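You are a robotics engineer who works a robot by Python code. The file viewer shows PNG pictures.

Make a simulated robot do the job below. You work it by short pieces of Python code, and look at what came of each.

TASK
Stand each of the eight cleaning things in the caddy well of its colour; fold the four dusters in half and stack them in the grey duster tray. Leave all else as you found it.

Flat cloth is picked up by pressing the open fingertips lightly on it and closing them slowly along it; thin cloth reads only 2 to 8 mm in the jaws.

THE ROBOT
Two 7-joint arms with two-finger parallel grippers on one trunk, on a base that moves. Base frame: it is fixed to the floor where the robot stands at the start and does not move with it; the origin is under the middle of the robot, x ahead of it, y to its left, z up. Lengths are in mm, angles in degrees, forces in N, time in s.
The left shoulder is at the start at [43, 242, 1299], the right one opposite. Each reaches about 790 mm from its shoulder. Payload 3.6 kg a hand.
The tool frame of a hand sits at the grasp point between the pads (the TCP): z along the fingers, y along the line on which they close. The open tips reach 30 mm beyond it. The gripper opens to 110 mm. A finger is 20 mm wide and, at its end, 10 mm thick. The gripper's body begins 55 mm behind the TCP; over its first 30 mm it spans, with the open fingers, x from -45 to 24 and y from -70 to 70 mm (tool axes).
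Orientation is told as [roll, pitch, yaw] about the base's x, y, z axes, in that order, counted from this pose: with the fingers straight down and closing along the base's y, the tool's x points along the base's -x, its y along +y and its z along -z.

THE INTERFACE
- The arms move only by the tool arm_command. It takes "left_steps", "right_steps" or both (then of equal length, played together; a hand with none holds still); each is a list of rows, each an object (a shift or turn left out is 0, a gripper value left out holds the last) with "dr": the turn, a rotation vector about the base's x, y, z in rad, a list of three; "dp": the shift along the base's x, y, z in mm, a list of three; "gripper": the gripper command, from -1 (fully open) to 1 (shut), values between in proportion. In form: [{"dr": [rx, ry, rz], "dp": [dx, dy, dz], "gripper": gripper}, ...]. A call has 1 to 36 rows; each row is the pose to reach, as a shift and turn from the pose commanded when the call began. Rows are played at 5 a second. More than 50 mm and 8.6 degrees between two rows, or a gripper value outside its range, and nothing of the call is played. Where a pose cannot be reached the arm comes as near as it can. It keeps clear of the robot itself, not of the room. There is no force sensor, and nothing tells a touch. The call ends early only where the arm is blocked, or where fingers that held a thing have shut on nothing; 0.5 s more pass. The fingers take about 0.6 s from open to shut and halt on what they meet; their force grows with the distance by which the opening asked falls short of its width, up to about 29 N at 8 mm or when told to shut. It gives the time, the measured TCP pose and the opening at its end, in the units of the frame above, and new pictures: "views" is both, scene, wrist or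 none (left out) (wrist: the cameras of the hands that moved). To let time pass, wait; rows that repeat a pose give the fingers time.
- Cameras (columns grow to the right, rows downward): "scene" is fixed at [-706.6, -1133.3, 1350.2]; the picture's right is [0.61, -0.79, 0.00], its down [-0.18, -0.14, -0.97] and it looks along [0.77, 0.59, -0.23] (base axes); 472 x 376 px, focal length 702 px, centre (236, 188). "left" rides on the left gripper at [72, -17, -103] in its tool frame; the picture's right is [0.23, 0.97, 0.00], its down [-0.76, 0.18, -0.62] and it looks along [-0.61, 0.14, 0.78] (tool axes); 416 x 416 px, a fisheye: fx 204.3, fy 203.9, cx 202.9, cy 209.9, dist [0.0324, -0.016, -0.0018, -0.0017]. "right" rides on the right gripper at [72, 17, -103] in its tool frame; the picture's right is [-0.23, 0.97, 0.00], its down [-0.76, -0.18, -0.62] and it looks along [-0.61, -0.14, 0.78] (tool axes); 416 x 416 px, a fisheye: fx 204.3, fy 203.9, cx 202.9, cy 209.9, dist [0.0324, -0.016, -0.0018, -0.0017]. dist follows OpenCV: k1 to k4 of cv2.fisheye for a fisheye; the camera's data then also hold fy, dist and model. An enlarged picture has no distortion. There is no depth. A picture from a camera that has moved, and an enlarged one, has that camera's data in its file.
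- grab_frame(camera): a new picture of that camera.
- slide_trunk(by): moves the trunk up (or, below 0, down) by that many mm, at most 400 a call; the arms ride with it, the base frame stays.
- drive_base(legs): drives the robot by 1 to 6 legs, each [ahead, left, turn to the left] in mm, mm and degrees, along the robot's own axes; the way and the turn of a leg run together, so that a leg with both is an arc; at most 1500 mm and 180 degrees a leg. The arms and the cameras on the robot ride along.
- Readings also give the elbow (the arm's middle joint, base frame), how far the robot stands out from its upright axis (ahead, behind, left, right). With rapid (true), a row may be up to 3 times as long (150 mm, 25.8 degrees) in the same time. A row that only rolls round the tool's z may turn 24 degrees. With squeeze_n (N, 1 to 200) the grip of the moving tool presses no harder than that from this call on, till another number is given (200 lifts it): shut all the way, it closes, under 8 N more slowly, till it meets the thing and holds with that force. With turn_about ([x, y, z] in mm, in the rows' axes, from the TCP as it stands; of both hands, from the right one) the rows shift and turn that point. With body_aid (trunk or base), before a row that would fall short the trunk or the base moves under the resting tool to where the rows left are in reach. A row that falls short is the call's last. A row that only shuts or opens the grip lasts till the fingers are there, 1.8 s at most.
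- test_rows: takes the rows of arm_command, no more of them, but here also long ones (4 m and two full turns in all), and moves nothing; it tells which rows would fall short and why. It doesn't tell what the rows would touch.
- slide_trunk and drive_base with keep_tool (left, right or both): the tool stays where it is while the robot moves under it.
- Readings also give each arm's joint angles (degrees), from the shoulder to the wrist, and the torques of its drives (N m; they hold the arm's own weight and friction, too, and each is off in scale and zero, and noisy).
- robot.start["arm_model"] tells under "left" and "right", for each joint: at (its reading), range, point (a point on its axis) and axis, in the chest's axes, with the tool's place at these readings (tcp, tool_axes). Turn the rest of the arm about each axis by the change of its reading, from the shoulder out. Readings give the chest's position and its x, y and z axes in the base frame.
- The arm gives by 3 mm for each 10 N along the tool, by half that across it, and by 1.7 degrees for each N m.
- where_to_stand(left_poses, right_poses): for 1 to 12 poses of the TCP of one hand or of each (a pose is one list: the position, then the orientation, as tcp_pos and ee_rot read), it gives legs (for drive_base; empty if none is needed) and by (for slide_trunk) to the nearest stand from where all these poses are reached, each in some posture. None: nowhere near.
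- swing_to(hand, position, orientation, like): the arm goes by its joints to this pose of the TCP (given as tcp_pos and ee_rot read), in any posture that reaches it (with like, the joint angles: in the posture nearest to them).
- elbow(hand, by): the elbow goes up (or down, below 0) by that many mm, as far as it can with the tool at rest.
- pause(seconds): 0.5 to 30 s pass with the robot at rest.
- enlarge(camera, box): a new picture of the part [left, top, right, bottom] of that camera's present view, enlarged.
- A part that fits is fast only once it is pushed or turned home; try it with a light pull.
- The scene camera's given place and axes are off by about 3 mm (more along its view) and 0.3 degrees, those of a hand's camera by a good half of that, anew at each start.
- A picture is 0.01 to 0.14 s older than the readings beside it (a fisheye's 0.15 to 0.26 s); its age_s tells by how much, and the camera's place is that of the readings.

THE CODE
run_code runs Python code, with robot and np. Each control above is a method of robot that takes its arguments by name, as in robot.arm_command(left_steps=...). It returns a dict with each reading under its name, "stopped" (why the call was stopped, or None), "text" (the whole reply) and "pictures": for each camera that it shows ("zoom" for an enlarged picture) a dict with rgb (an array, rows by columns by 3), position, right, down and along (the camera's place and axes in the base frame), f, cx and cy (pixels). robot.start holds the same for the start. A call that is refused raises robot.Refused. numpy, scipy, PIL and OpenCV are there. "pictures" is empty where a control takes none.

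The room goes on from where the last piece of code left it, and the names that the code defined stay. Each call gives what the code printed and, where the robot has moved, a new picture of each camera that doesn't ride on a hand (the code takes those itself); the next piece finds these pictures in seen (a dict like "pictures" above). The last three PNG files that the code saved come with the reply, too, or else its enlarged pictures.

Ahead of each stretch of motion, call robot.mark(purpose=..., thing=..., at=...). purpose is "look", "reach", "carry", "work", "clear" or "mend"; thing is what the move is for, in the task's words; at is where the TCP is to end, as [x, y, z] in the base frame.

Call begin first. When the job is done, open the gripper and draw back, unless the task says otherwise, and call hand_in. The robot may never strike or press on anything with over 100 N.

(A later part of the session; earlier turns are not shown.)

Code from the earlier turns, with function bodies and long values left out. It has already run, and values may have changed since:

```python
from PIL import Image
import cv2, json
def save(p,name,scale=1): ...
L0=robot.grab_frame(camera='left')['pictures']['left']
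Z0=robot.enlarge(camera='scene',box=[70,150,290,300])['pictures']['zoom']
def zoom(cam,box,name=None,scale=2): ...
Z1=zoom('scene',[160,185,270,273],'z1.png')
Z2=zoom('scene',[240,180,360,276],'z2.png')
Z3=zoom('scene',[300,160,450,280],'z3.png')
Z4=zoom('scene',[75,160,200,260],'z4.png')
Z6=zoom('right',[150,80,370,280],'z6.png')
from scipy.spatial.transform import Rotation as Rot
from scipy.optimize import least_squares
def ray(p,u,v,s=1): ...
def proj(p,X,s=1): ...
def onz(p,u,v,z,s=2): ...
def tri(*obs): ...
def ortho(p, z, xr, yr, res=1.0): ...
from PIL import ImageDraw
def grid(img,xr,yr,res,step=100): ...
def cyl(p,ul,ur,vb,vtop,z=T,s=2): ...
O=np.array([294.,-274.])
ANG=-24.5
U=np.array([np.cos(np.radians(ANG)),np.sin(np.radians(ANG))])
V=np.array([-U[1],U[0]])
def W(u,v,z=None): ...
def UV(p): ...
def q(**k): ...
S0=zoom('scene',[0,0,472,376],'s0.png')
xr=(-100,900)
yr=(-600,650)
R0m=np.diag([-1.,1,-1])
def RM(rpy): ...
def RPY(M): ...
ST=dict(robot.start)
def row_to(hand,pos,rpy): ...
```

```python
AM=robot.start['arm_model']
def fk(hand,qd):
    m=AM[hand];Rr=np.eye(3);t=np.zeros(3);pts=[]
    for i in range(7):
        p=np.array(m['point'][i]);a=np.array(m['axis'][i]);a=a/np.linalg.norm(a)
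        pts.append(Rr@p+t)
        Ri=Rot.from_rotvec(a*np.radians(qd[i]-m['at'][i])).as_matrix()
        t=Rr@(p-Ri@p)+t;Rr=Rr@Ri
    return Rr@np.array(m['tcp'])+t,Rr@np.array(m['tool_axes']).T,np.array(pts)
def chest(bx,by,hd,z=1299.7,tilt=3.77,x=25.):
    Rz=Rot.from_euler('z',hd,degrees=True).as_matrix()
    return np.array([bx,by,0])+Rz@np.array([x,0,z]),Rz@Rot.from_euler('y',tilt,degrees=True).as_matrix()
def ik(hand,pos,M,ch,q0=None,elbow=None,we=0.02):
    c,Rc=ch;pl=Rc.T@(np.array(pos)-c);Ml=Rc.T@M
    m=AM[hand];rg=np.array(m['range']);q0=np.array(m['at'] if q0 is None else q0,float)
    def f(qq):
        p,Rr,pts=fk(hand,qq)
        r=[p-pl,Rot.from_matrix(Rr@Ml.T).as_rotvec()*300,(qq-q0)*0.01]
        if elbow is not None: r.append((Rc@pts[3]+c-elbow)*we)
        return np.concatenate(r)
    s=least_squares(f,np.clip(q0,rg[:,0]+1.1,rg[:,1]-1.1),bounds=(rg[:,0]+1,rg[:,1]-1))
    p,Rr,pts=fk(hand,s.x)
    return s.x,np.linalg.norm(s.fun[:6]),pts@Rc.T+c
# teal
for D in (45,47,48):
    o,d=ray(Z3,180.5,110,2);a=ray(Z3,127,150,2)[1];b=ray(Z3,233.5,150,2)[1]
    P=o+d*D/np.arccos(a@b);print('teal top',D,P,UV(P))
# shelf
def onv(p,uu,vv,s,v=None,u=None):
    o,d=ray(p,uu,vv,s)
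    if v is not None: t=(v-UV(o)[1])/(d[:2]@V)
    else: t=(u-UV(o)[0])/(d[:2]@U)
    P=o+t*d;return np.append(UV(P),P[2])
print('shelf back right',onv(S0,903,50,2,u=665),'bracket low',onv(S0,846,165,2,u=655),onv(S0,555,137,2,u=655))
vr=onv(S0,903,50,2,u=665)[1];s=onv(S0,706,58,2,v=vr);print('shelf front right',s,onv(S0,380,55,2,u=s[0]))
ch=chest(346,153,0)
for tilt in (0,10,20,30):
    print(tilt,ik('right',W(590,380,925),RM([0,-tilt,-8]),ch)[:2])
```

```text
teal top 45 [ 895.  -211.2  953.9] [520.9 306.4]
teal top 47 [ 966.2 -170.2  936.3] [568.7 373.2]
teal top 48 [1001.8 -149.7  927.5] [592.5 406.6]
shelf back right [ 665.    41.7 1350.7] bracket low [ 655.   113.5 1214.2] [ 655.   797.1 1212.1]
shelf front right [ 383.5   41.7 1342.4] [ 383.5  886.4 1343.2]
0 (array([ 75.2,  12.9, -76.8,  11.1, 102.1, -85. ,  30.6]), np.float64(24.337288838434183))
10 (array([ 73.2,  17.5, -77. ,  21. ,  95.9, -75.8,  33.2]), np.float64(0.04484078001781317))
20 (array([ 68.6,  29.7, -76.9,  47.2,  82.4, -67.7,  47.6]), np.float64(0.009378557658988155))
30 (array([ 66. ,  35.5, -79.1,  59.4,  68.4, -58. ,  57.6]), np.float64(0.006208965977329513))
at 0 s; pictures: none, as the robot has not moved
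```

```python
from scipy.spatial.transform import Slerp
CMD={h:dict(p=np.array(ST[h+'_tcp_pos'],float),M=RM(ST[h+'_ee_rot']),g=-1.) for h in('left','right')}
def G(gap): return float(np.clip(1-2*gap/110.,-1,1))
def upd(r):
    global ST
    ST={**ST,**{k:v for k,v in r.items() if k not in('pictures',)}}
def sync(hands=('left','right')):
    for h in hands: CMD[h]['p']=np.array(ST[h+'_tcp_pos'],float);CMD[h]['M']=RM(ST[h+'_ee_rot'])
def show(hands=('right',)):
    for h in hands:
        print(h,'tcp',ST[h+'_tcp_pos'],'uv',UV(ST[h+'_tcp_pos']),'rot',ST[h+'_ee_rot'],'gap',ST[h+'_finger_gap'],'| cmd',CMD[h]['p'],'| q',ST[h+'_joint angles'],'elbow',np.append(UV(ST[h+'_elbow']),ST[h+'_elbow'][2]))
    print('t',ST['t'],'stopped',ST['stopped'],'chest',ST['chest position'],'base',ST['robot x, y, heading'],UV(ST['robot x, y, heading']),'out',ST['stands out'])
def dense(h,wps,blend):
    # wps: list of (pos, rpy|matrix|None, gap|None); returns dense samples with a waypoint parameter
    P=[CMD[h]['p']];Ms=[CMD[h]['M']];Gs=[CMD[h]['g']]
    for w in wps:
        w=list(w)+[None]*(3-len(w))
        P.append(P[-1] if w[0] is None else np.array(w[0],float))
        Ms.append(Ms[-1] if w[1] is None else (np.array(w[1]) if np.ndim(w[1])==2 else RM(w[1])))
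        Gs.append(Gs[-1] if w[2] is None else G(w[2]))
    P=np.array(P);n=len(P)-1
    ts=np.linspace(0,n,n*200+1)
    X=np.stack([np.interp(ts,range(n+1),P[:,k]) for k in range(3)],1)
    Ls=np.linalg.norm(np.diff(P,axis=0),axis=1)
    bl=[blend]*(n-1) if np.isscalar(blend) else blend
    for i in range(1,n):
        if min(Ls[i-1],Ls[i])<1e-6 or bl[i-1]<=0: continue
        a=min(bl[i-1]/Ls[i-1],.5);b=min(bl[i-1]/Ls[i],.5)
        A=P[i]+(P[i-1]-P[i])*a;B=P[i]+(P[i+1]-P[i])*b
        m=(ts>=i-a)&(ts<=i+b);s=np.where(ts[m]<i,.5*(ts[m]-(i-a))/a,.5+.5*(ts[m]-i)/b)[:,None]
        X[m]=(1-s)**2*A+2*s*(1-s)*P[i]+s**2*B
    return ts,X,Slerp(range(n+1),Rot.from_matrix(np.array(Ms)))(ts),np.interp(ts,range(n+1),Gs)
def plan(paths,v=38,w=7,blend=35,vend=None):
    D={h:dense(h,p,blend) for h,p in paths.items()}
    cost=0
    for h,(ts,X,Rr,g) in D.items():
        vv=np.array([v]*len(paths[h]) if np.isscalar(v) else v,float)[np.minimum(ts[:-1].astype(int),len(paths[h])-1)]
        c=np.maximum(np.linalg.norm(np.diff(X,axis=0),axis=1)/vv,np.degrees((Rr[1:]*Rr[:-1].inv()).magnitude())/w)
        cost=np.maximum(cost,np.maximum(c,np.abs(np.diff(g))/0.6))
    S=np.concatenate([[0],np.cumsum(cost+1e-9)]);tot=S[-1]
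    N=max(1,int(np.ceil(tot+1.0))) if tot>0.6 else 1
    wts=np.ones(N)
    if N>=3: wts[0]=wts[-1]=0.5
    sk=np.cumsum(wts)/wts.sum()*tot
    idx=np.clip(np.searchsorted(S,sk-1e-9),0,len(S)-1);idx[-1]=len(S)-1
    out={}
    for h,(ts,X,Rr,g) in D.items():
        out[h]=[(X[i],Rr[i].as_matrix(),float(g[i])) for i in idx]
    return out
def rows(h,seq):
    return [dict(dp=(p-CMD[h]['p']).tolist(),dr=Rot.from_matrix(M@CMD[h]['M'].T).as_rotvec().tolist(),gripper=g) for p,M,g in seq]
def test(paths,**k):
    pl=plan(paths,**k)
    r=robot.test_rows(**{h+'_steps':rows(h,s[:36]) for h,s in pl.items()});print('test',len(list(pl.values())[0]),r['text']);return r['text'].startswith('every')
def play(pl,**kw):
    n=len(list(pl.values())[0])
    for a in range(0,n,36):
        r=robot.arm_command(**{h+'_steps':rows(h,s[a:a+36]) for h,s in pl.items()},**kw);upd(r)
        for h,s in pl.items():
            p,M,g=s[a:a+36][-1];CMD[h].update(p=p,M=M,g=g)
        if r['stopped'] or any(np.linalg.norm(CMD[h]['p']-ST[h+'_tcp_pos'])>6 for h in pl):
            print('!!',r['text']);return r
    return r
def move(paths,v=38,w=7,blend=35,**kw): return play(plan(paths,v,w,blend),**kw)
def grip(hands,gap,**kw):
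    if isinstance(hands,str): hands=[hands]
    return play({h:[(CMD[h]['p'],CMD[h]['M'],G(gap))] for h in hands},**kw)
def pic(cam): 
    robot.pause(seconds=0.5) if False else None
    return robot.grab_frame(camera=cam)['pictures'][cam]
path={'right':[([400,-255,1062],[0,-5,-3]),(W(280,110,1025),[0,-15,-7],80)]}
if test(path):
    robot.mark(purpose='reach',thing='teal cleaning jar',at=W(280,110,1025).tolist())
    move(path,blend=60);show()
    R1=pic('right');save(R1,'r1.png',2)
    R1z=zoom('right',[100,60,320,280],'r1z.png')
```

```text
test 9 every row is in reach
right tcp [594.7, -289.9, 1025.3] uv [280.2 110.2] rot [0.1, -14.8, -6.9] gap 79.4 | cmd [ 594.4 -290.  1025. ] | q [69.4, 38.2, -65.1, 75.0, 90.1, -98.5, 69.3] elbow [  51.6 -130.2 1202. ]
t 2.8 stopped None chest [24.3, -0.2, 1299.7] base [-1.0, 0.4, 0.1] [-382.2  127.4] out [620.0, 270.0, 340.0, 490.0]
at 3 s; pictures: scene, r1.png, r1z.png
```

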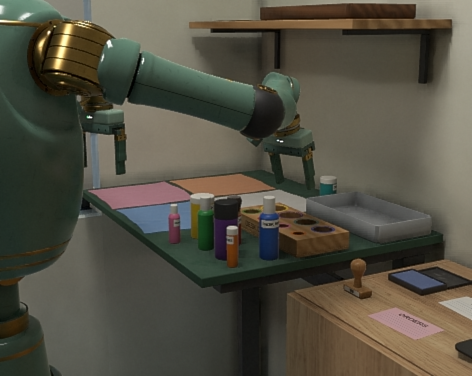

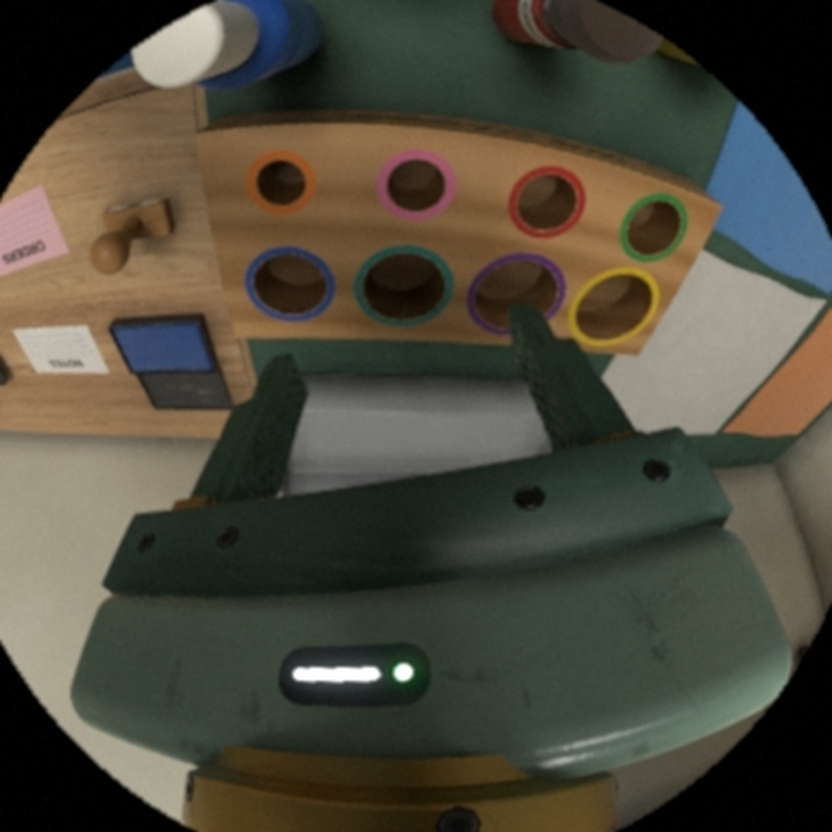

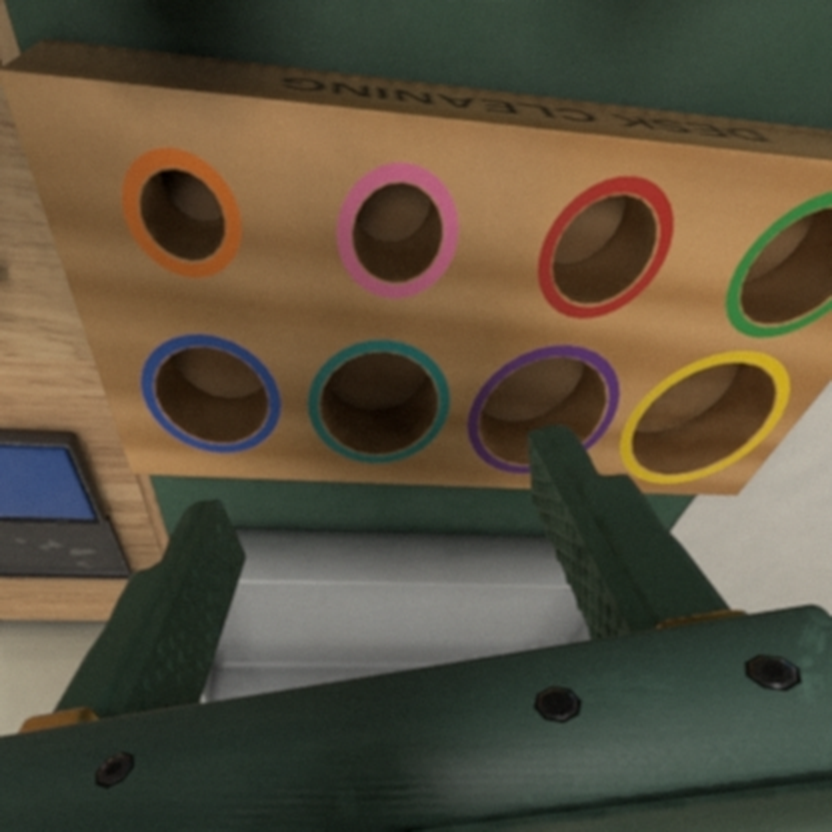

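```python
R1a=zoom('right',[110,55,240,185]);R1b=zoom('right',[225,65,355,195])
xr=(500,800);yr=(-440,-90)
a=ortho(R1a,899,xr,yr,0.35);b=ortho(R1b,899,xr,yr,0.35)
grid(np.where(a.sum(2,keepdims=True)>60,a,b),xr,yr,0.35,50).save('o.png')
Z8=zoom('scene',[220,60,370,200],'z8.png')
Z9=zoom('scene',[160,185,270,273],'z9.png')
```

```text
at 3 s; pictures: o.png, z8.png, z9.png
```

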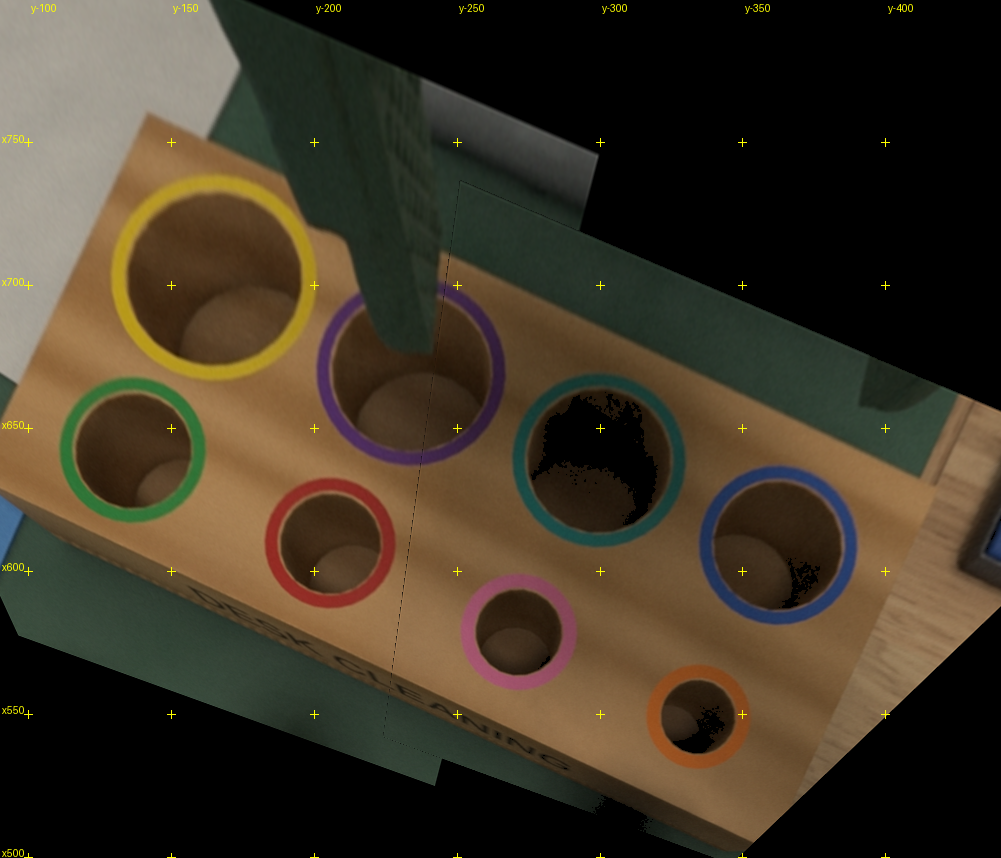

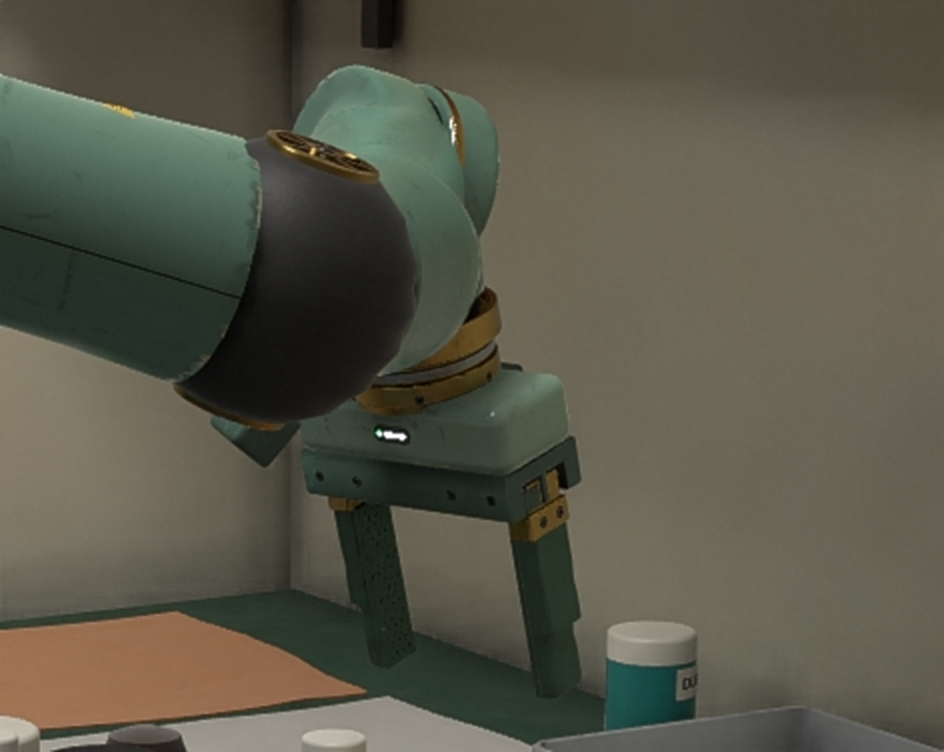

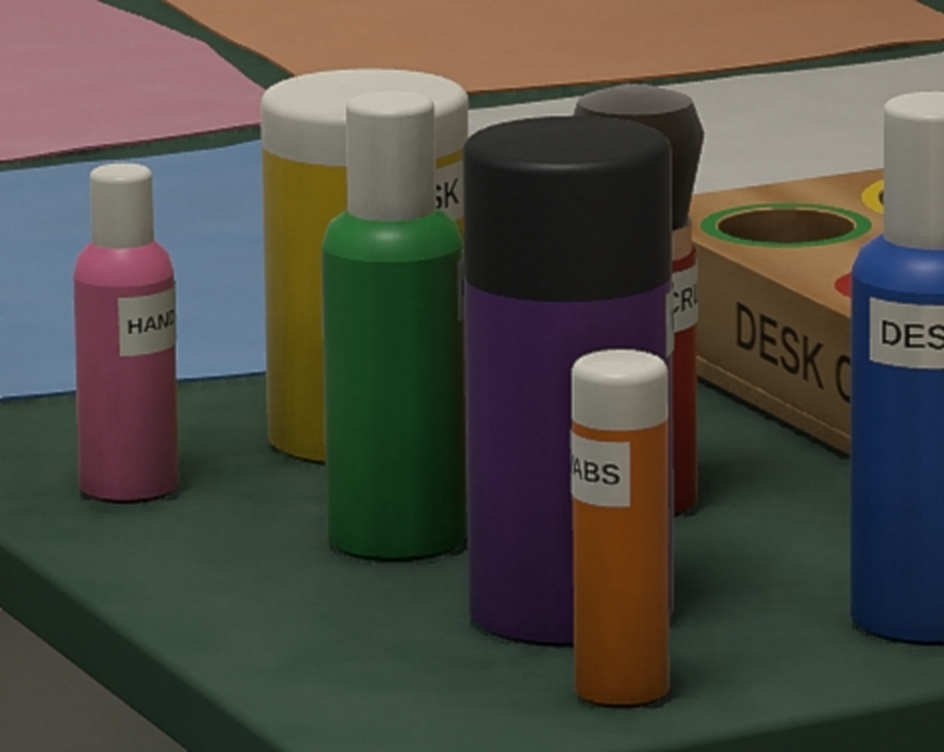

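```python
from scipy.ndimage import map_coordinates, gaussian_filter1d
def sample(p,X):
    uv=proj(p,X.reshape(-1,3)).reshape(-1,2)-0.5
    out=np.stack([map_coordinates(p['rgb'][...,c].astype(float),[uv[:,1],uv[:,0]],order=1,cval=np.nan) for c in range(3)],1)
    return out.reshape(X.shape[:-1]+(3,))
def ringfit(p,c,r,z,span=2.5,angs=None,fixr=False,chroma=True,it=3):
    c=np.array(c[:2],float);angs=np.radians(np.arange(0,360,5) if angs is None else angs);r0=r
    for k in range(it):
        rr=np.linspace(r-span,r+span,61)
        X=np.stack([c[0]+np.cos(angs)[:,None]*rr,c[1]+np.sin(angs)[:,None]*rr,np.full((len(angs),len(rr)),z)],-1)
        I=sample(p,X)
        if chroma: I=I/(I.sum(-1,keepdims=True)+10)
        g=np.linalg.norm(gaussian_filter1d(I,3,axis=1,order=1),axis=-1)
        ok=np.isfinite(g).all(1);j=np.argmax(np.nan_to_num(g),1);ok&=(j>1)&(j<59)
        pts=X[np.arange(len(angs)),j][ok][:,:2]
        f=lambda x:np.linalg.norm(pts-x[:2],axis=1)-(r0 if fixr else x[2])
        s=least_squares(f,[c[0],c[1],r],loss='cauchy',f_scale=0.25);c=s.x[:2];r=r0 if fixr else s.x[2]
        span=max(span*0.7,1.5)
    return c,r,int((np.abs(s.fun)<0.4).sum())
guess=dict(yellow=(703,-165,35.8),green=(642.6,-136.6,25.4),purple=(670,-234,33),red=(610,-205.5,22.8),teal=(639,-299.5,30.3),pink=(579,-271.5,20.2),blue=(609.3,-362.2,27.7),orange=(549.3,-334.2,18))
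HW={}
for n,(x,y,r) in guess.items():
    p=R1b if n in('yellow','green','purple','red') else R1a
    c,rr,k=ringfit(p,(x,y),r,899);c2,r2,k2=ringfit(p,c,rr-5.3,899,span=1.5,chroma=False);HW[n]=(c,rr,r2)
    print(n,c,round(rr,2),k,'inner',c2,round(r2,2),k2)
ZC=zoom('scene',[262,195,342,259]);ZD=zoom('scene',[235,190,315,254])
xr=(500,800);yr=(-440,-90)
a=ortho(ZC,899,xr,yr,0.35);b=ortho(ZD,899,xr,yr,0.35)
grid(np.where(a.sum(2,keepdims=True)>20,a,b),xr,yr,0.35,50).save('o.png')
o,d=ray(Z8,360,66,2);print('wrist top',o+d*np.linalg.norm(np.array([530,-290])-o[:2])/np.linalg.norm(d[:2]))
```

```text
yellow [ 703.  -164.7] 35.45 38 inner [ 702.5 -164.9] 30.35 68
green [ 642.6 -136.3] 25.08 72 inner [ 642.3 -136.5] 20.03 71
purple [ 670.2 -233.6] 32.55 67 inner [ 669.9 -233.7] 27.39 59
red [ 610.1 -205.4] 22.57 72 inner [ 609.8 -205.5] 17.42 72
teal [ 638.9 -299.5] 29.94 72 inner [ 638.8 -299.4] 24.92 70
pink [ 579.  -271.4] 20.38 72 inner [ 578.8 -271.3] 14.98 72
blue [ 609.3 -362.2] 27.42 72 inner [ 609.1 -362. ] 22.29 72
orange [ 549.3 -334.3] 18.11 72 inner [ 549.2 -334.1] 12.86 72
wrist top [ 526.5 -284.8 1253.6]
at 3 s; pictures: o.png
```

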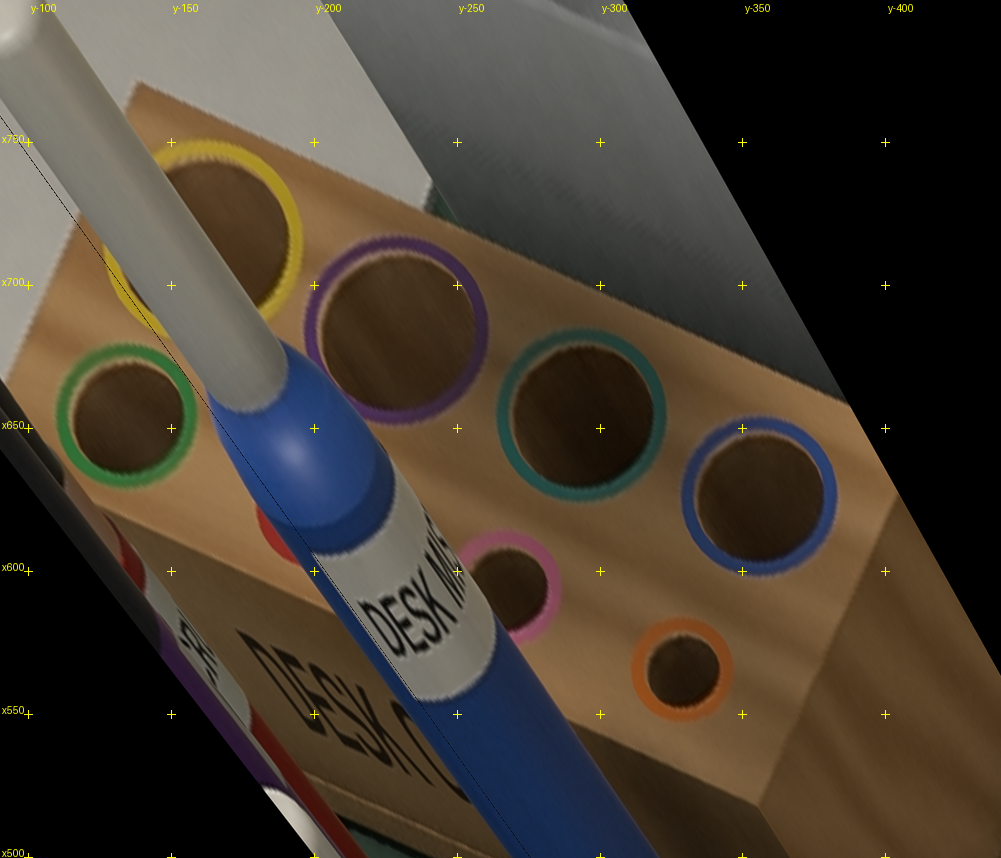

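```python
SW={}
for n,(x,y,r) in dict(green=(654.5,-134.5,24.8),purple=(684,-229,32),teal=(654.5,-293.5,29.5),blue=(626,-356,27),orange=(565.5,-328.5,17.7)).items():
    c,rr,k=ringfit(ZD if n=='green' else ZC,(x,y),r,899);SW[n]=(c,rr);print(n,c,round(rr,2),k,round(HW[n][1]/rr,4))
def dirto(p,X): d=np.array(X,float)-p['position'];return d/np.linalg.norm(d)
OBS=[] # (cam id, origin, dir, point, sigma deg)
for n in SW: OBS.append(('S',ZC['position'],dirto(ZC,[*SW[n][0],899]),'w'+n,0.01))
for n in HW: OBS.append(('R1',R1['position'],dirto(R1,[*HW[n][0],899]),'w'+n,0.06))
def add(cid,p,u,v,s,n,sig): o,d=ray(p,u,v,s);OBS.append((cid,o,d,n,sig))
add('R0',Z6,86,263,2,'corner',.25);add('L0',L0,110,208,2,'corner',.4);add('S',Z0,285,304,1,'corner',.06)
add('R0',Z6,696,419,2,'blue',.15);add('L0',L0,402,405,2,'blue',.25);add('S',Z4,527,551,2,'blue',.02)
add('R0',Z6,603,537,2,'ptop',.2);add('L0',L0,274,441,2,'ptop',.25);add('S',Z1,121,173,2,'ptop',.02)
add('R0',Z6,117,528,2,'otop',.2);add('S',Z1,619,364,2,'otop',.02)
add('L0',L0,28,456,2,'btop',.4);add('S',Z2,231,137,2,'btop',.02)
def bundle(OBS,planes=()):
    cams=sorted({o[0] for o in OBS});pts=sorted({o[3] for o in OBS})
    X0=[]
    for n in pts:
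        ob=[o for o in OBS if o[3]==n]
        if len(ob)>1:
            A=sum(np.eye(3)-np.outer(o[2],o[2]) for o in ob);b=sum((np.eye(3)-np.outer(o[2],o[2]))@o[1] for o in ob);X0.append(np.linalg.solve(A,b))
        else: o=ob[0];X0.append(o[1]+o[2]*(903-o[1][2])/o[2][2])
    def f(x):
        C=x[:6*len(cams)].reshape(-1,6);X=x[6*len(cams):].reshape(-1,3);r=[]
        for c,k in zip(cams,C): r+=list(k[:3]/(3.5 if c=='S' else 2.5))+list(k[3:]/(0.3 if c=='S' else 0.35))
        Rs=[Rot.from_rotvec(np.radians(k[3:])).as_matrix() for k in C]
        for c,o,d,n,s in OBS:
            i=cams.index(c);e=X[pts.index(n)]-o-C[i,:3];r+=list(np.degrees(np.cross(e/np.linalg.norm(e),Rs[i]@d))/s)
        for pl,s in planes:
            z=np.array([X[pts.index(n)][2] for n in pl]);r+=list((z-z.mean())/s)
        return np.array(r)
    s=least_squares(f,np.concatenate([np.zeros(6*len(cams)),np.ravel(X0)]))
    return dict(zip(cams,s.x[:6*len(cams)].reshape(-1,6))),dict(zip(pts,s.x[6*len(cams):].reshape(-1,3))),s.cost
C,PT,cost=bundle(OBS,[(['w'+n for n in HW],0.1),(['corner','blue'],2)])
print(cost);[print(k,np.round(v,2).tolist()) for k,v in C.items()];[print(k,v) for k,v in PT.items()]
```

```text
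green [ 654.6 -134.1] 24.5 48 1.0234
purple [ 684.7 -228.8] 31.95 44 1.0188
teal [ 655.1 -293.2] 29.8 55 1.0047
blue [ 626.7 -355.5] 27.22 50 1.0072
orange [ 565.8 -328.6] 17.95 59 1.009
8.74034815592243
L0 [1.05, -0.11, 2.77, -0.32, -0.18, 0.32]
R0 [-0.33, -0.38, -1.24, -0.06, 0.1, 0.18]
R1 [0.11, -0.39, -0.85, -0.17, 0.05, 0.17]
S [-1.63, 1.72, -1.33, 0.29, 0.2, -0.01]
blue [440.4  33.6 862.6]
btop [ 474.  -307.   994.2]
corner [ 291.8 -272.2  858.4]
otop [ 383.1 -278.2  944.5]
ptop [433.8 -70.  949.7]
wblue [ 607.5 -361.1  902.3]
wgreen [ 638.9 -139.7  902.3]
worange [ 548.5 -333.8  902.3]
wpink [ 577.4 -272.   902.3]
wpurple [ 666.5 -234.8  902.3]
wred [ 607.5 -207.3  902.3]
wteal [ 636.2 -299.3  902.3]
wyellow [ 698.2 -167.3  902.3]
at 3 s; pictures: none, as the robot has not moved
```

```python
T=862.5;HC=902.5
SC=C['S']
def fixS(p):
    Rr=Rot.from_rotvec(np.radians(SC[3:])).as_matrix();q=dict(p)
    q['position']=np.array(p['position'])+SC[:3]
    for k in('right','down','along'): q[k]=Rr@np.array(p[k])
    return q
WELL={n:PT['w'+n][:2].copy() for n in HW}
def leg_to(xy,hd=None):
    bx,by,h=ST['robot x, y, heading'];a=np.radians(h);d=np.array(xy)-[bx,by]
    return [float(d@[np.cos(a),np.sin(a)]),float(d@[-np.sin(a),np.cos(a)]),0. if hd is None else float(hd-h)]
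def drive(legs,**k):
    r=robot.drive_base(legs=legs,**k);upd(r);sync()
    if r['stopped']: print('!!',r['text'])
    return r
lg=leg_to(W(-132,412));print(lg)
robot.mark(purpose='reach',thing='teal cleaning jar',at=(CMD['right']['p']+[lg[0],lg[1],0]).tolist())
r=drive([lg]);show(('left','right'))
R2=pic('right');save(R2,'r2.png',2);R2z=zoom('right',[120,80,280,240],'r2z.png')
L2=pic('left');save(L2,'l2.png',2)
```

```text
[346.0091526028896, 154.63988757281905, 0.0]
left tcp [623.2, 149.7, 1073.8] uv [123.9 522.1] rot [0.2, 0.4, -1.0] gap 110.0 | cmd [ 623.2  149.7 1073.8] | q [106.2, 9.5, -107.1, 122.1, 117.5, -84.2, 134.0] elbow [  76.9  791.1 1357.1]
right tcp [932.2, -143.6, 1025.0] uv [526.7 383.3] rot [0.1, -14.8, -7.4] gap 79.4 | cmd [ 932.2 -143.6 1025. ] | q [69.4, 38.2, -65.1, 75.0, 90.2, -98.5, 69.3] elbow [ 295.7  144.5 1201.9]
t 7.3 stopped None chest [364.8, 151.3, 1299.5] base [340.0, 151.6, -0.5] [-134.6  406.4] out [620.0, 310.0, 340.0, 490.0]
at 7 s; pictures: scene, r2.png, r2z.png, l2.png
```

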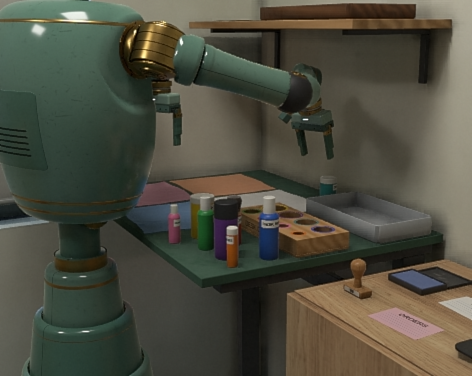

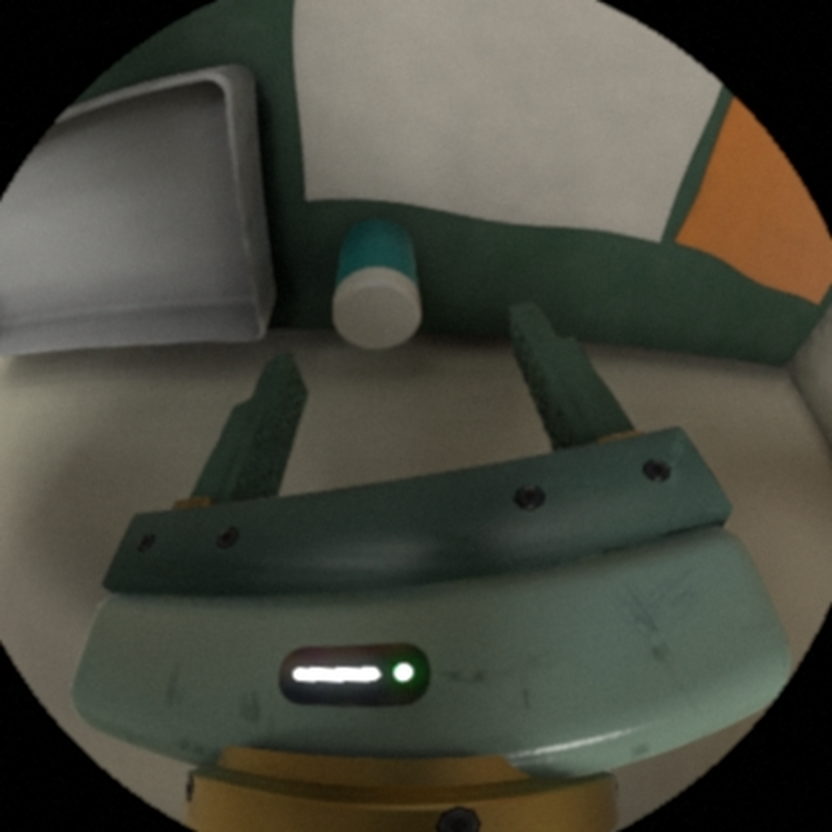

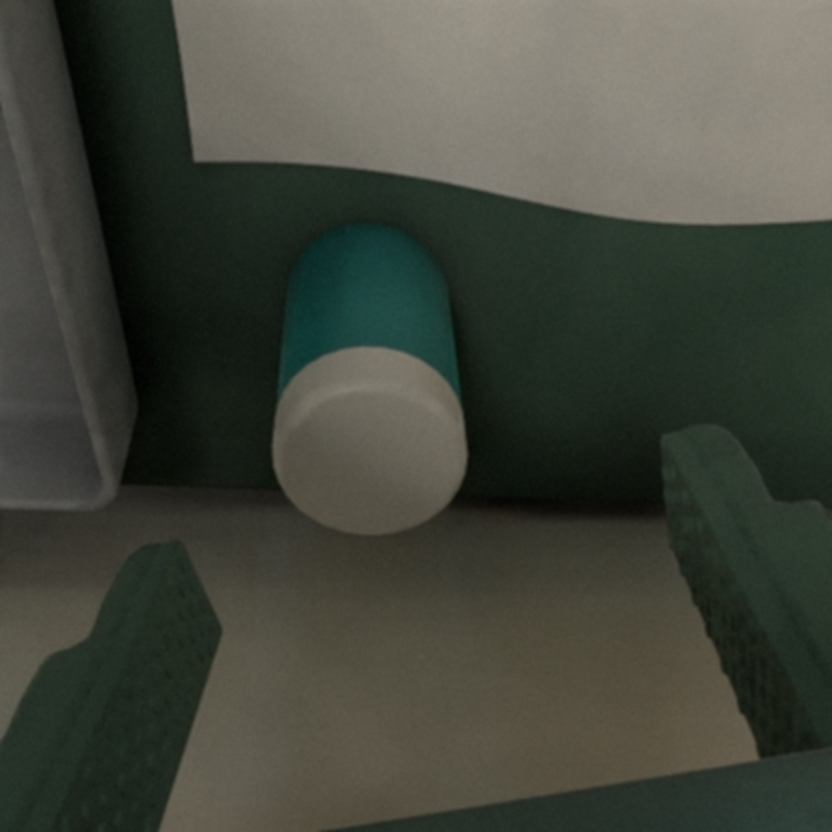

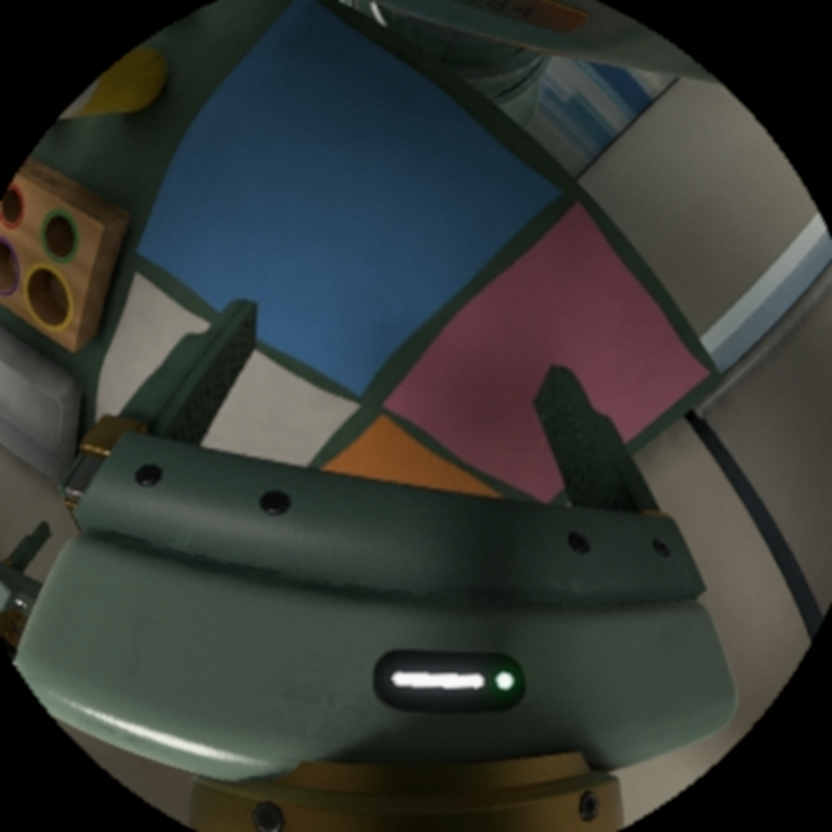

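```python
def overlay(p,circs,name,s=2,pts=()):
    im=Image.fromarray(p['rgb']).resize((p['rgb'].shape[1]*s,p['rgb'].shape[0]*s),Image.LANCZOS);d=ImageDraw.Draw(im)
    for c,r,z in circs:
        a=np.radians(np.arange(0,360,6));uv=proj(p,np.stack([c[0]+r*np.cos(a),c[1]+r*np.sin(a),np.full(len(a),z)],1),s)
        for u,v in uv: d.ellipse([u-1,v-1,u+1,v+1],fill=(0,255,255))
    for X in pts:
        u,v=proj(p,X,s);d.line([(u-6,v),(u+6,v)],fill=(255,0,0));d.line([(u,v-6),(u,v+6)],fill=(255,0,0))
    im.save(name)
X,res=tri((R2z,370,459,2),(fixS(Z3),180.5,110,2));print(X,res,UV(X))
ct,rt,k=ringfit(R2z,X,23.5,X[2]-2,angs=np.arange(-100,100,4),chroma=False);print('top',ct,rt,k)
cb,rb,k=ringfit(R2z,X,23.2,T+1,span=4,angs=np.arange(110,240,4),fixr=True);print('bottom',cb,rb,k)
overlay(R2z,[(ct,rt,X[2]-2),(cb,rb,T+1)],'ov.png')
def orthoUV(p,z,ur,vr,res=1.0):
    us=np.arange(ur[1],ur[0],-res); vs=np.arange(vr[1],vr[0],-res)
    A,B=np.meshgrid(us,vs,indexing='ij');Pw=O+A[...,None]*U+B[...,None]*V
    uv=proj(p,np.concatenate([Pw.reshape(-1,2),np.full((A.size,1),z)],1)).reshape(A.shape+(2,)).astype(np.float32)-0.5
    return cv2.remap(p['rgb'],uv[...,0],uv[...,1],cv2.INTER_CUBIC)
ur=(-30,700);vr=(-30,930)
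grid(orthoUV(L2,T+1,ur,vr),ur,vr,1).save('ol.png');grid(orthoUV(R2,T+1,ur,vr),ur,vr,1).save('or.png')
```

```text
[ 963.5 -166.4  933.8] [0.1 0.1] [564.6 375.5]
top [ 966.  -167.2] 23.857064037682434 47
bottom [ 964.  -165.7] 23.2 31
at 7 s; pictures: ov.png, ol.png, or.png
```

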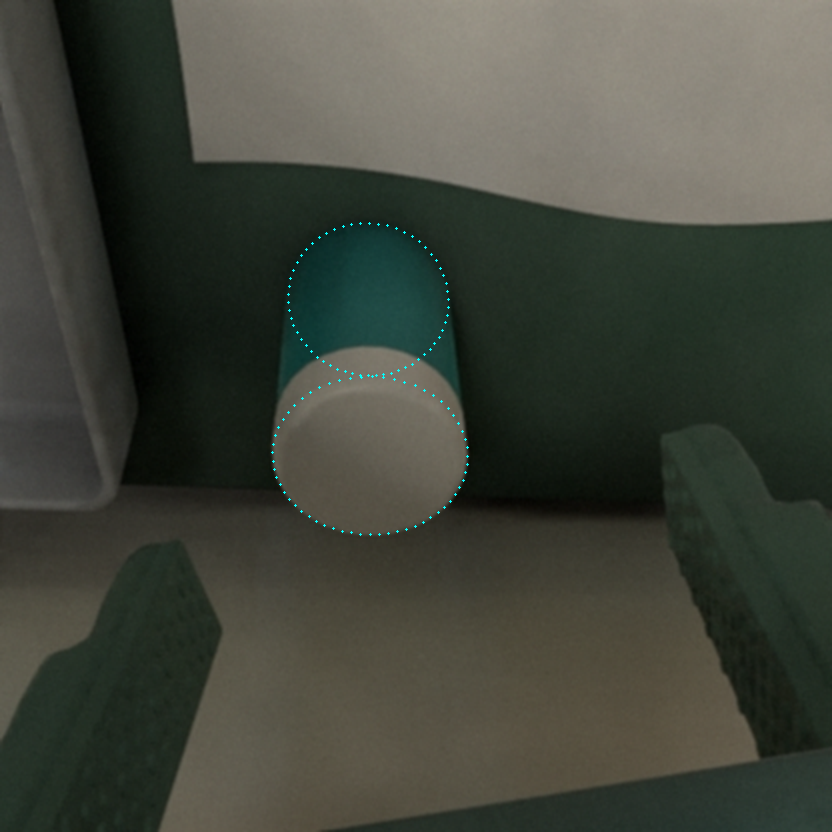

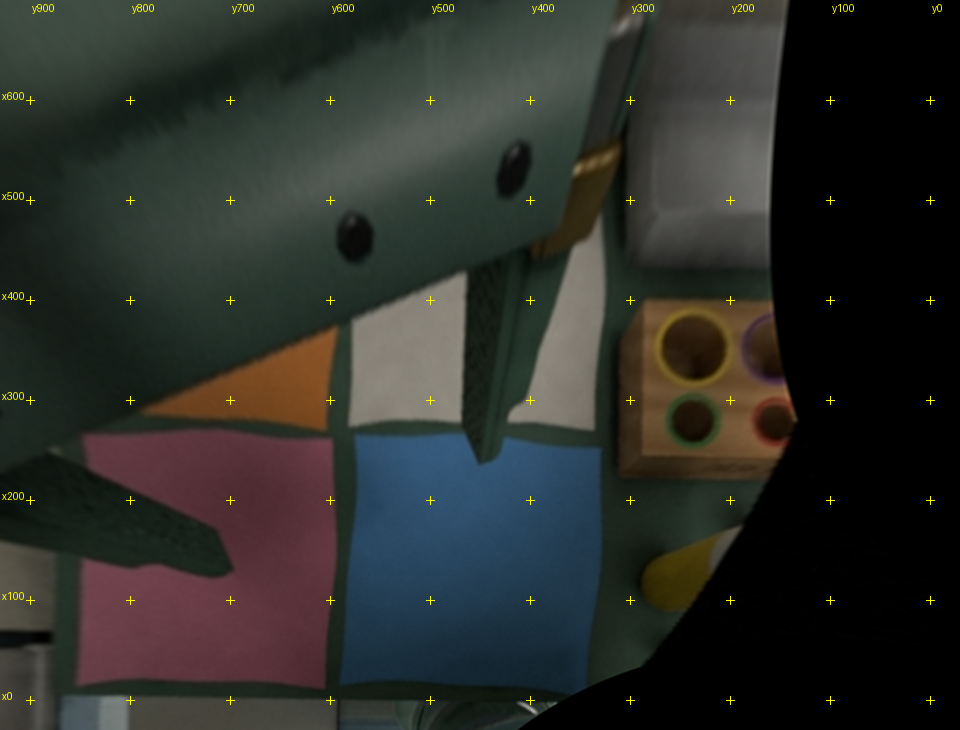

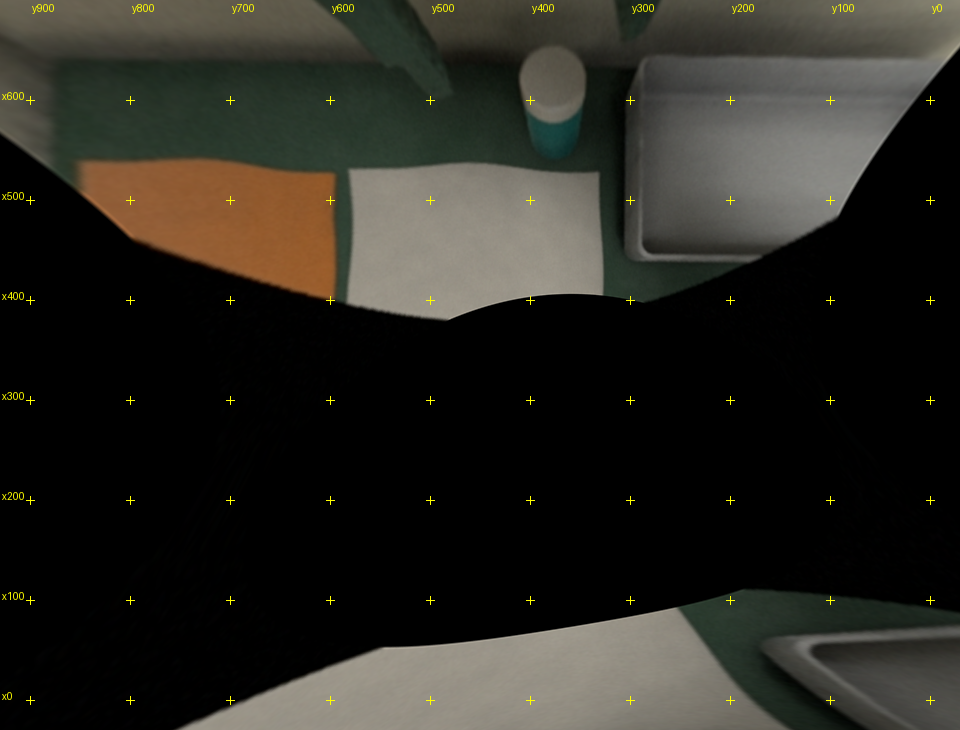

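```python
def toolpts(h,loc): 
    return np.array(ST[h+'_tcp_pos'])+np.array(loc)@RM(ST[h+'_ee_rot']).T
g=ST['right_finger_gap']/2
Fa=zoom('right',[110,155,180,225]);Fb=zoom('right',[235,135,305,205])
for p,sg,n in((Fa,-1,'fa.png'),(Fb,1,'fb.png')):
    overlay(p,[],n,pts=toolpts('right',[[x,sg*(g+t),z] for x in(-10,10) for t in(0,10) for z in(30,0)]))
a=Image.open('fa.png');b=Image.open('fb.png');im=Image.new('RGB',(1664,832));im.paste(a,(0,0));im.paste(b,(832,0));im.save('f.png')
import os;os.remove('fa.png');os.remove('fb.png')
```

```text
at 7 s; pictures: f.png
```

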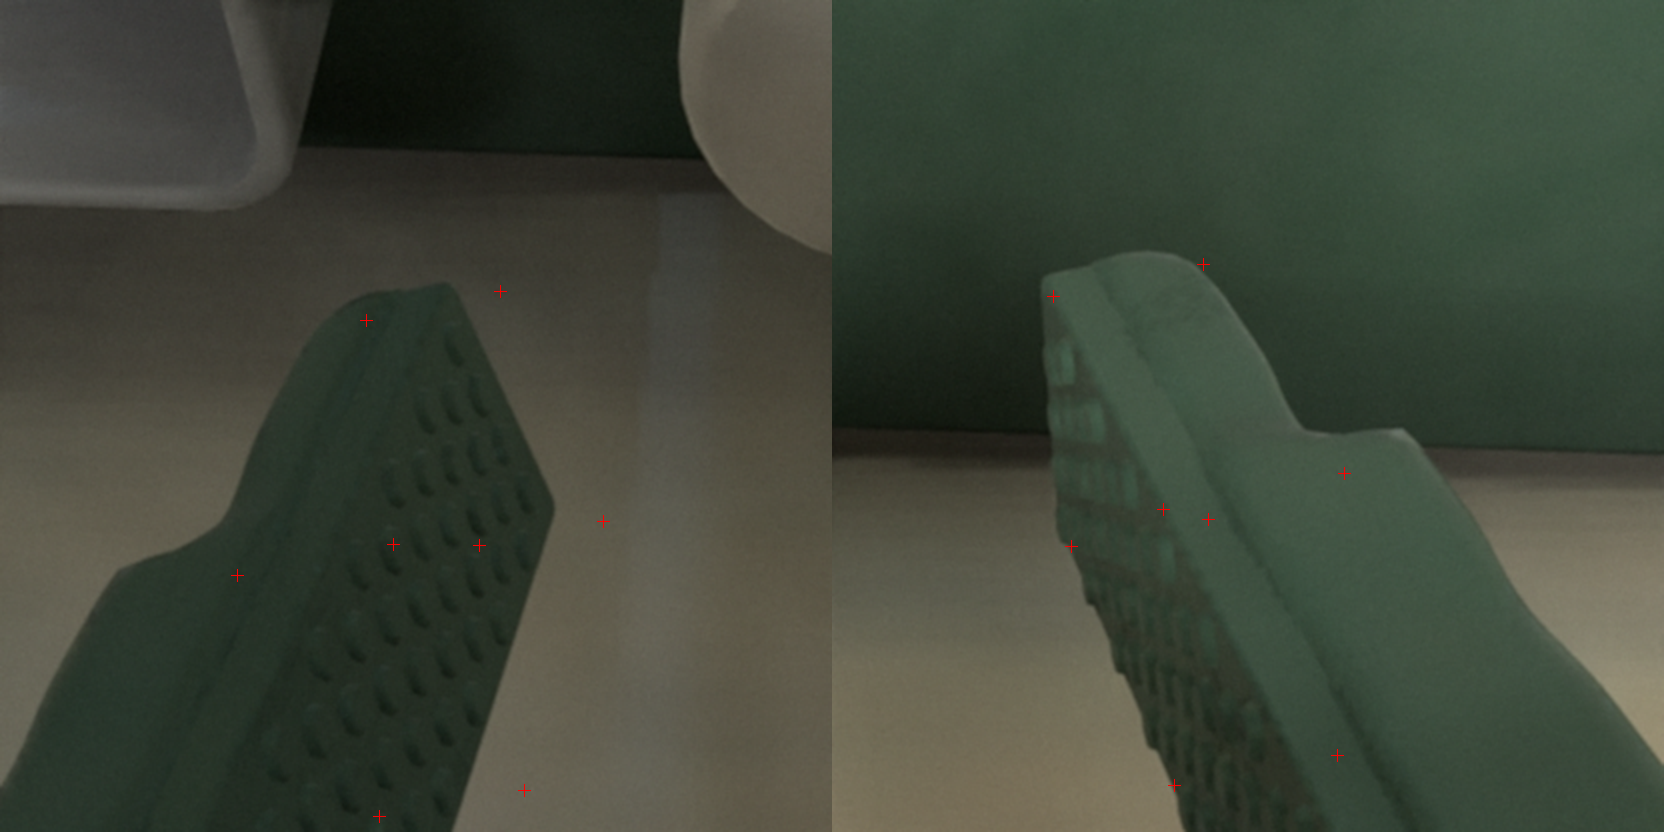

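```python
def in_tool(h,p,u,v,zt,s=2):
    o,d=ray(p,u,v,s);M=RM(ST[h+'_ee_rot']);o=M.T@(o-ST[h+'_tcp_pos']);d=M.T@d
    return o+d*(zt-o[2])/d[2]
cs=np.array([in_tool('right',Fa,450,280,30),in_tool('right',Fa,556,508,30),in_tool('right',Fb,1041-832,277,30),in_tool('right',Fb,1058-832,532,30)]);print(cs,cs.mean(0))
OFF={'right':np.array([*cs.mean(0)[:2],0])}
def grasp_pos(h,c,zc,M,beyond=17): return np.array([c[0],c[1],zc])-M@(OFF[h]+[0,0,beyond])
Mt=RM([0,-12,-7])
gp=grasp_pos('right',(964.5,-166.3),922,Mt);print(gp)
path={'right':[(gp+[-6,1,45],Mt,70),(gp,Mt,66)]}
if test(path,v=[35,20]):
    robot.mark(purpose='reach',thing='teal cleaning jar',at=gp.tolist())
    move(path,v=[35,20]);show()
    R3=zoom('right',[110,70,310,270],'r3.png');Z10=zoom('scene',[285,130,375,202],'z10.png')
```

```text
[[ 11.7 -42.7  30. ]
 [ -8.1 -42.7  30. ]
 [ 11.6  38.9  30. ]
 [ -8.6  38.8  30. ]] [ 1.7 -1.9 30. ]
[ 962.8 -164.1  939. ]
test 5 every row is in reach
right tcp [961.8, -163.9, 940.5] uv [562.  377.1] rot [0.1, -12.0, -7.0] gap 66.4 | cmd [ 962.8 -164.1  939. ] | q [66.2, 27.4, -64.0, 48.1, 83.6, -85.0, 49.0] elbow [ 291.7  199.  1176. ]
t 9.4 stopped None chest [363.9, 151.2, 1299.6] base [339.8, 151.5, -0.5] [-134.8  406.2] out [660.0, 310.0, 340.0, 440.0]
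at 9 s; pictures: scene, r3.png, z10.png
```

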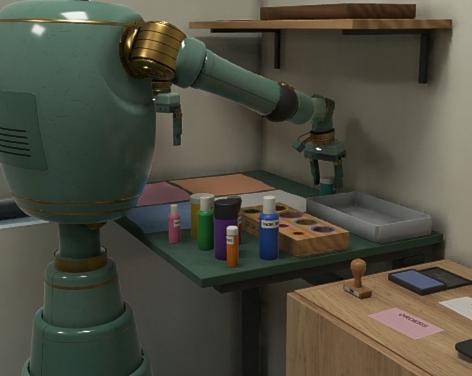

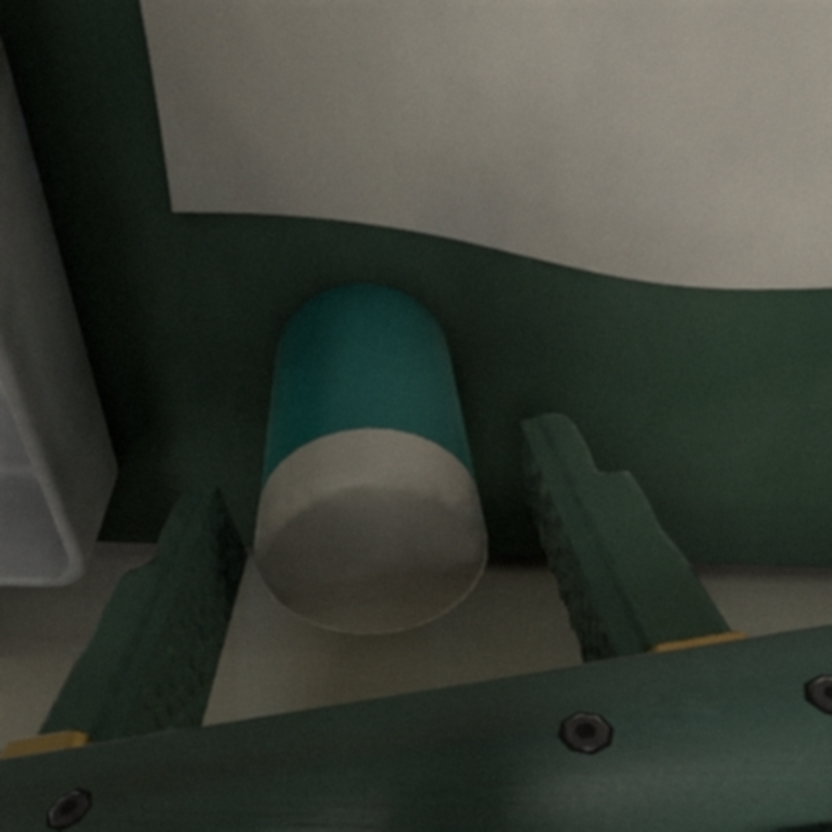

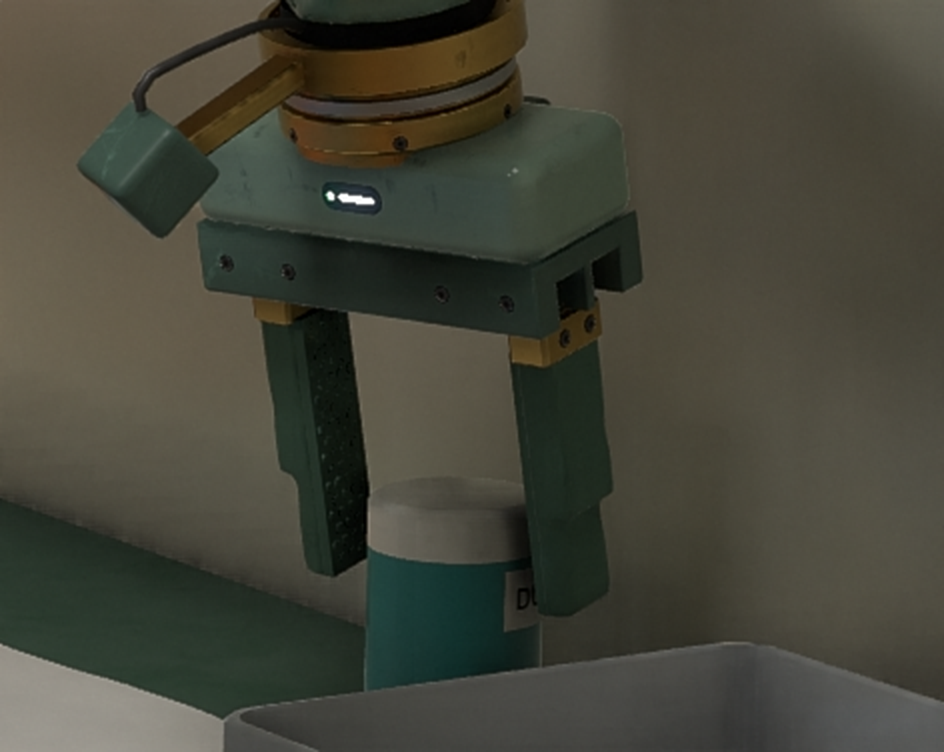

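```python
print('white corner',tri((R2z,193,162,2),(R3,173,212,2)))
ct,rt,k=ringfit(R3,(964.5,-166.3),23.5,932.5,angs=np.arange(-100,100,4),chroma=False);print('top',ct,rt,k)
cb,rb,k=ringfit(R3,(964.5,-166.3),23.2,T+1,span=4,angs=np.arange(110,240,4),fixr=True);print('bottom',cb,rb,k)
print('pad centre',toolpts('right',[OFF['right']+[0,0,17]]))
overlay(R3,[(ct,rt,932.5),(cb,rb,T+1)],'ov.png')
```

```text
white corner (array([ 907. , -186.1,  880.5]), array([0.3, 0.3]))
top [ 966.8 -167.4] 23.740928017953117 38
bottom [ 962.7 -165.7] 23.2 25
pad centre [[ 963.5 -166.   923.5]]
at 9 s; pictures: ov.png
```

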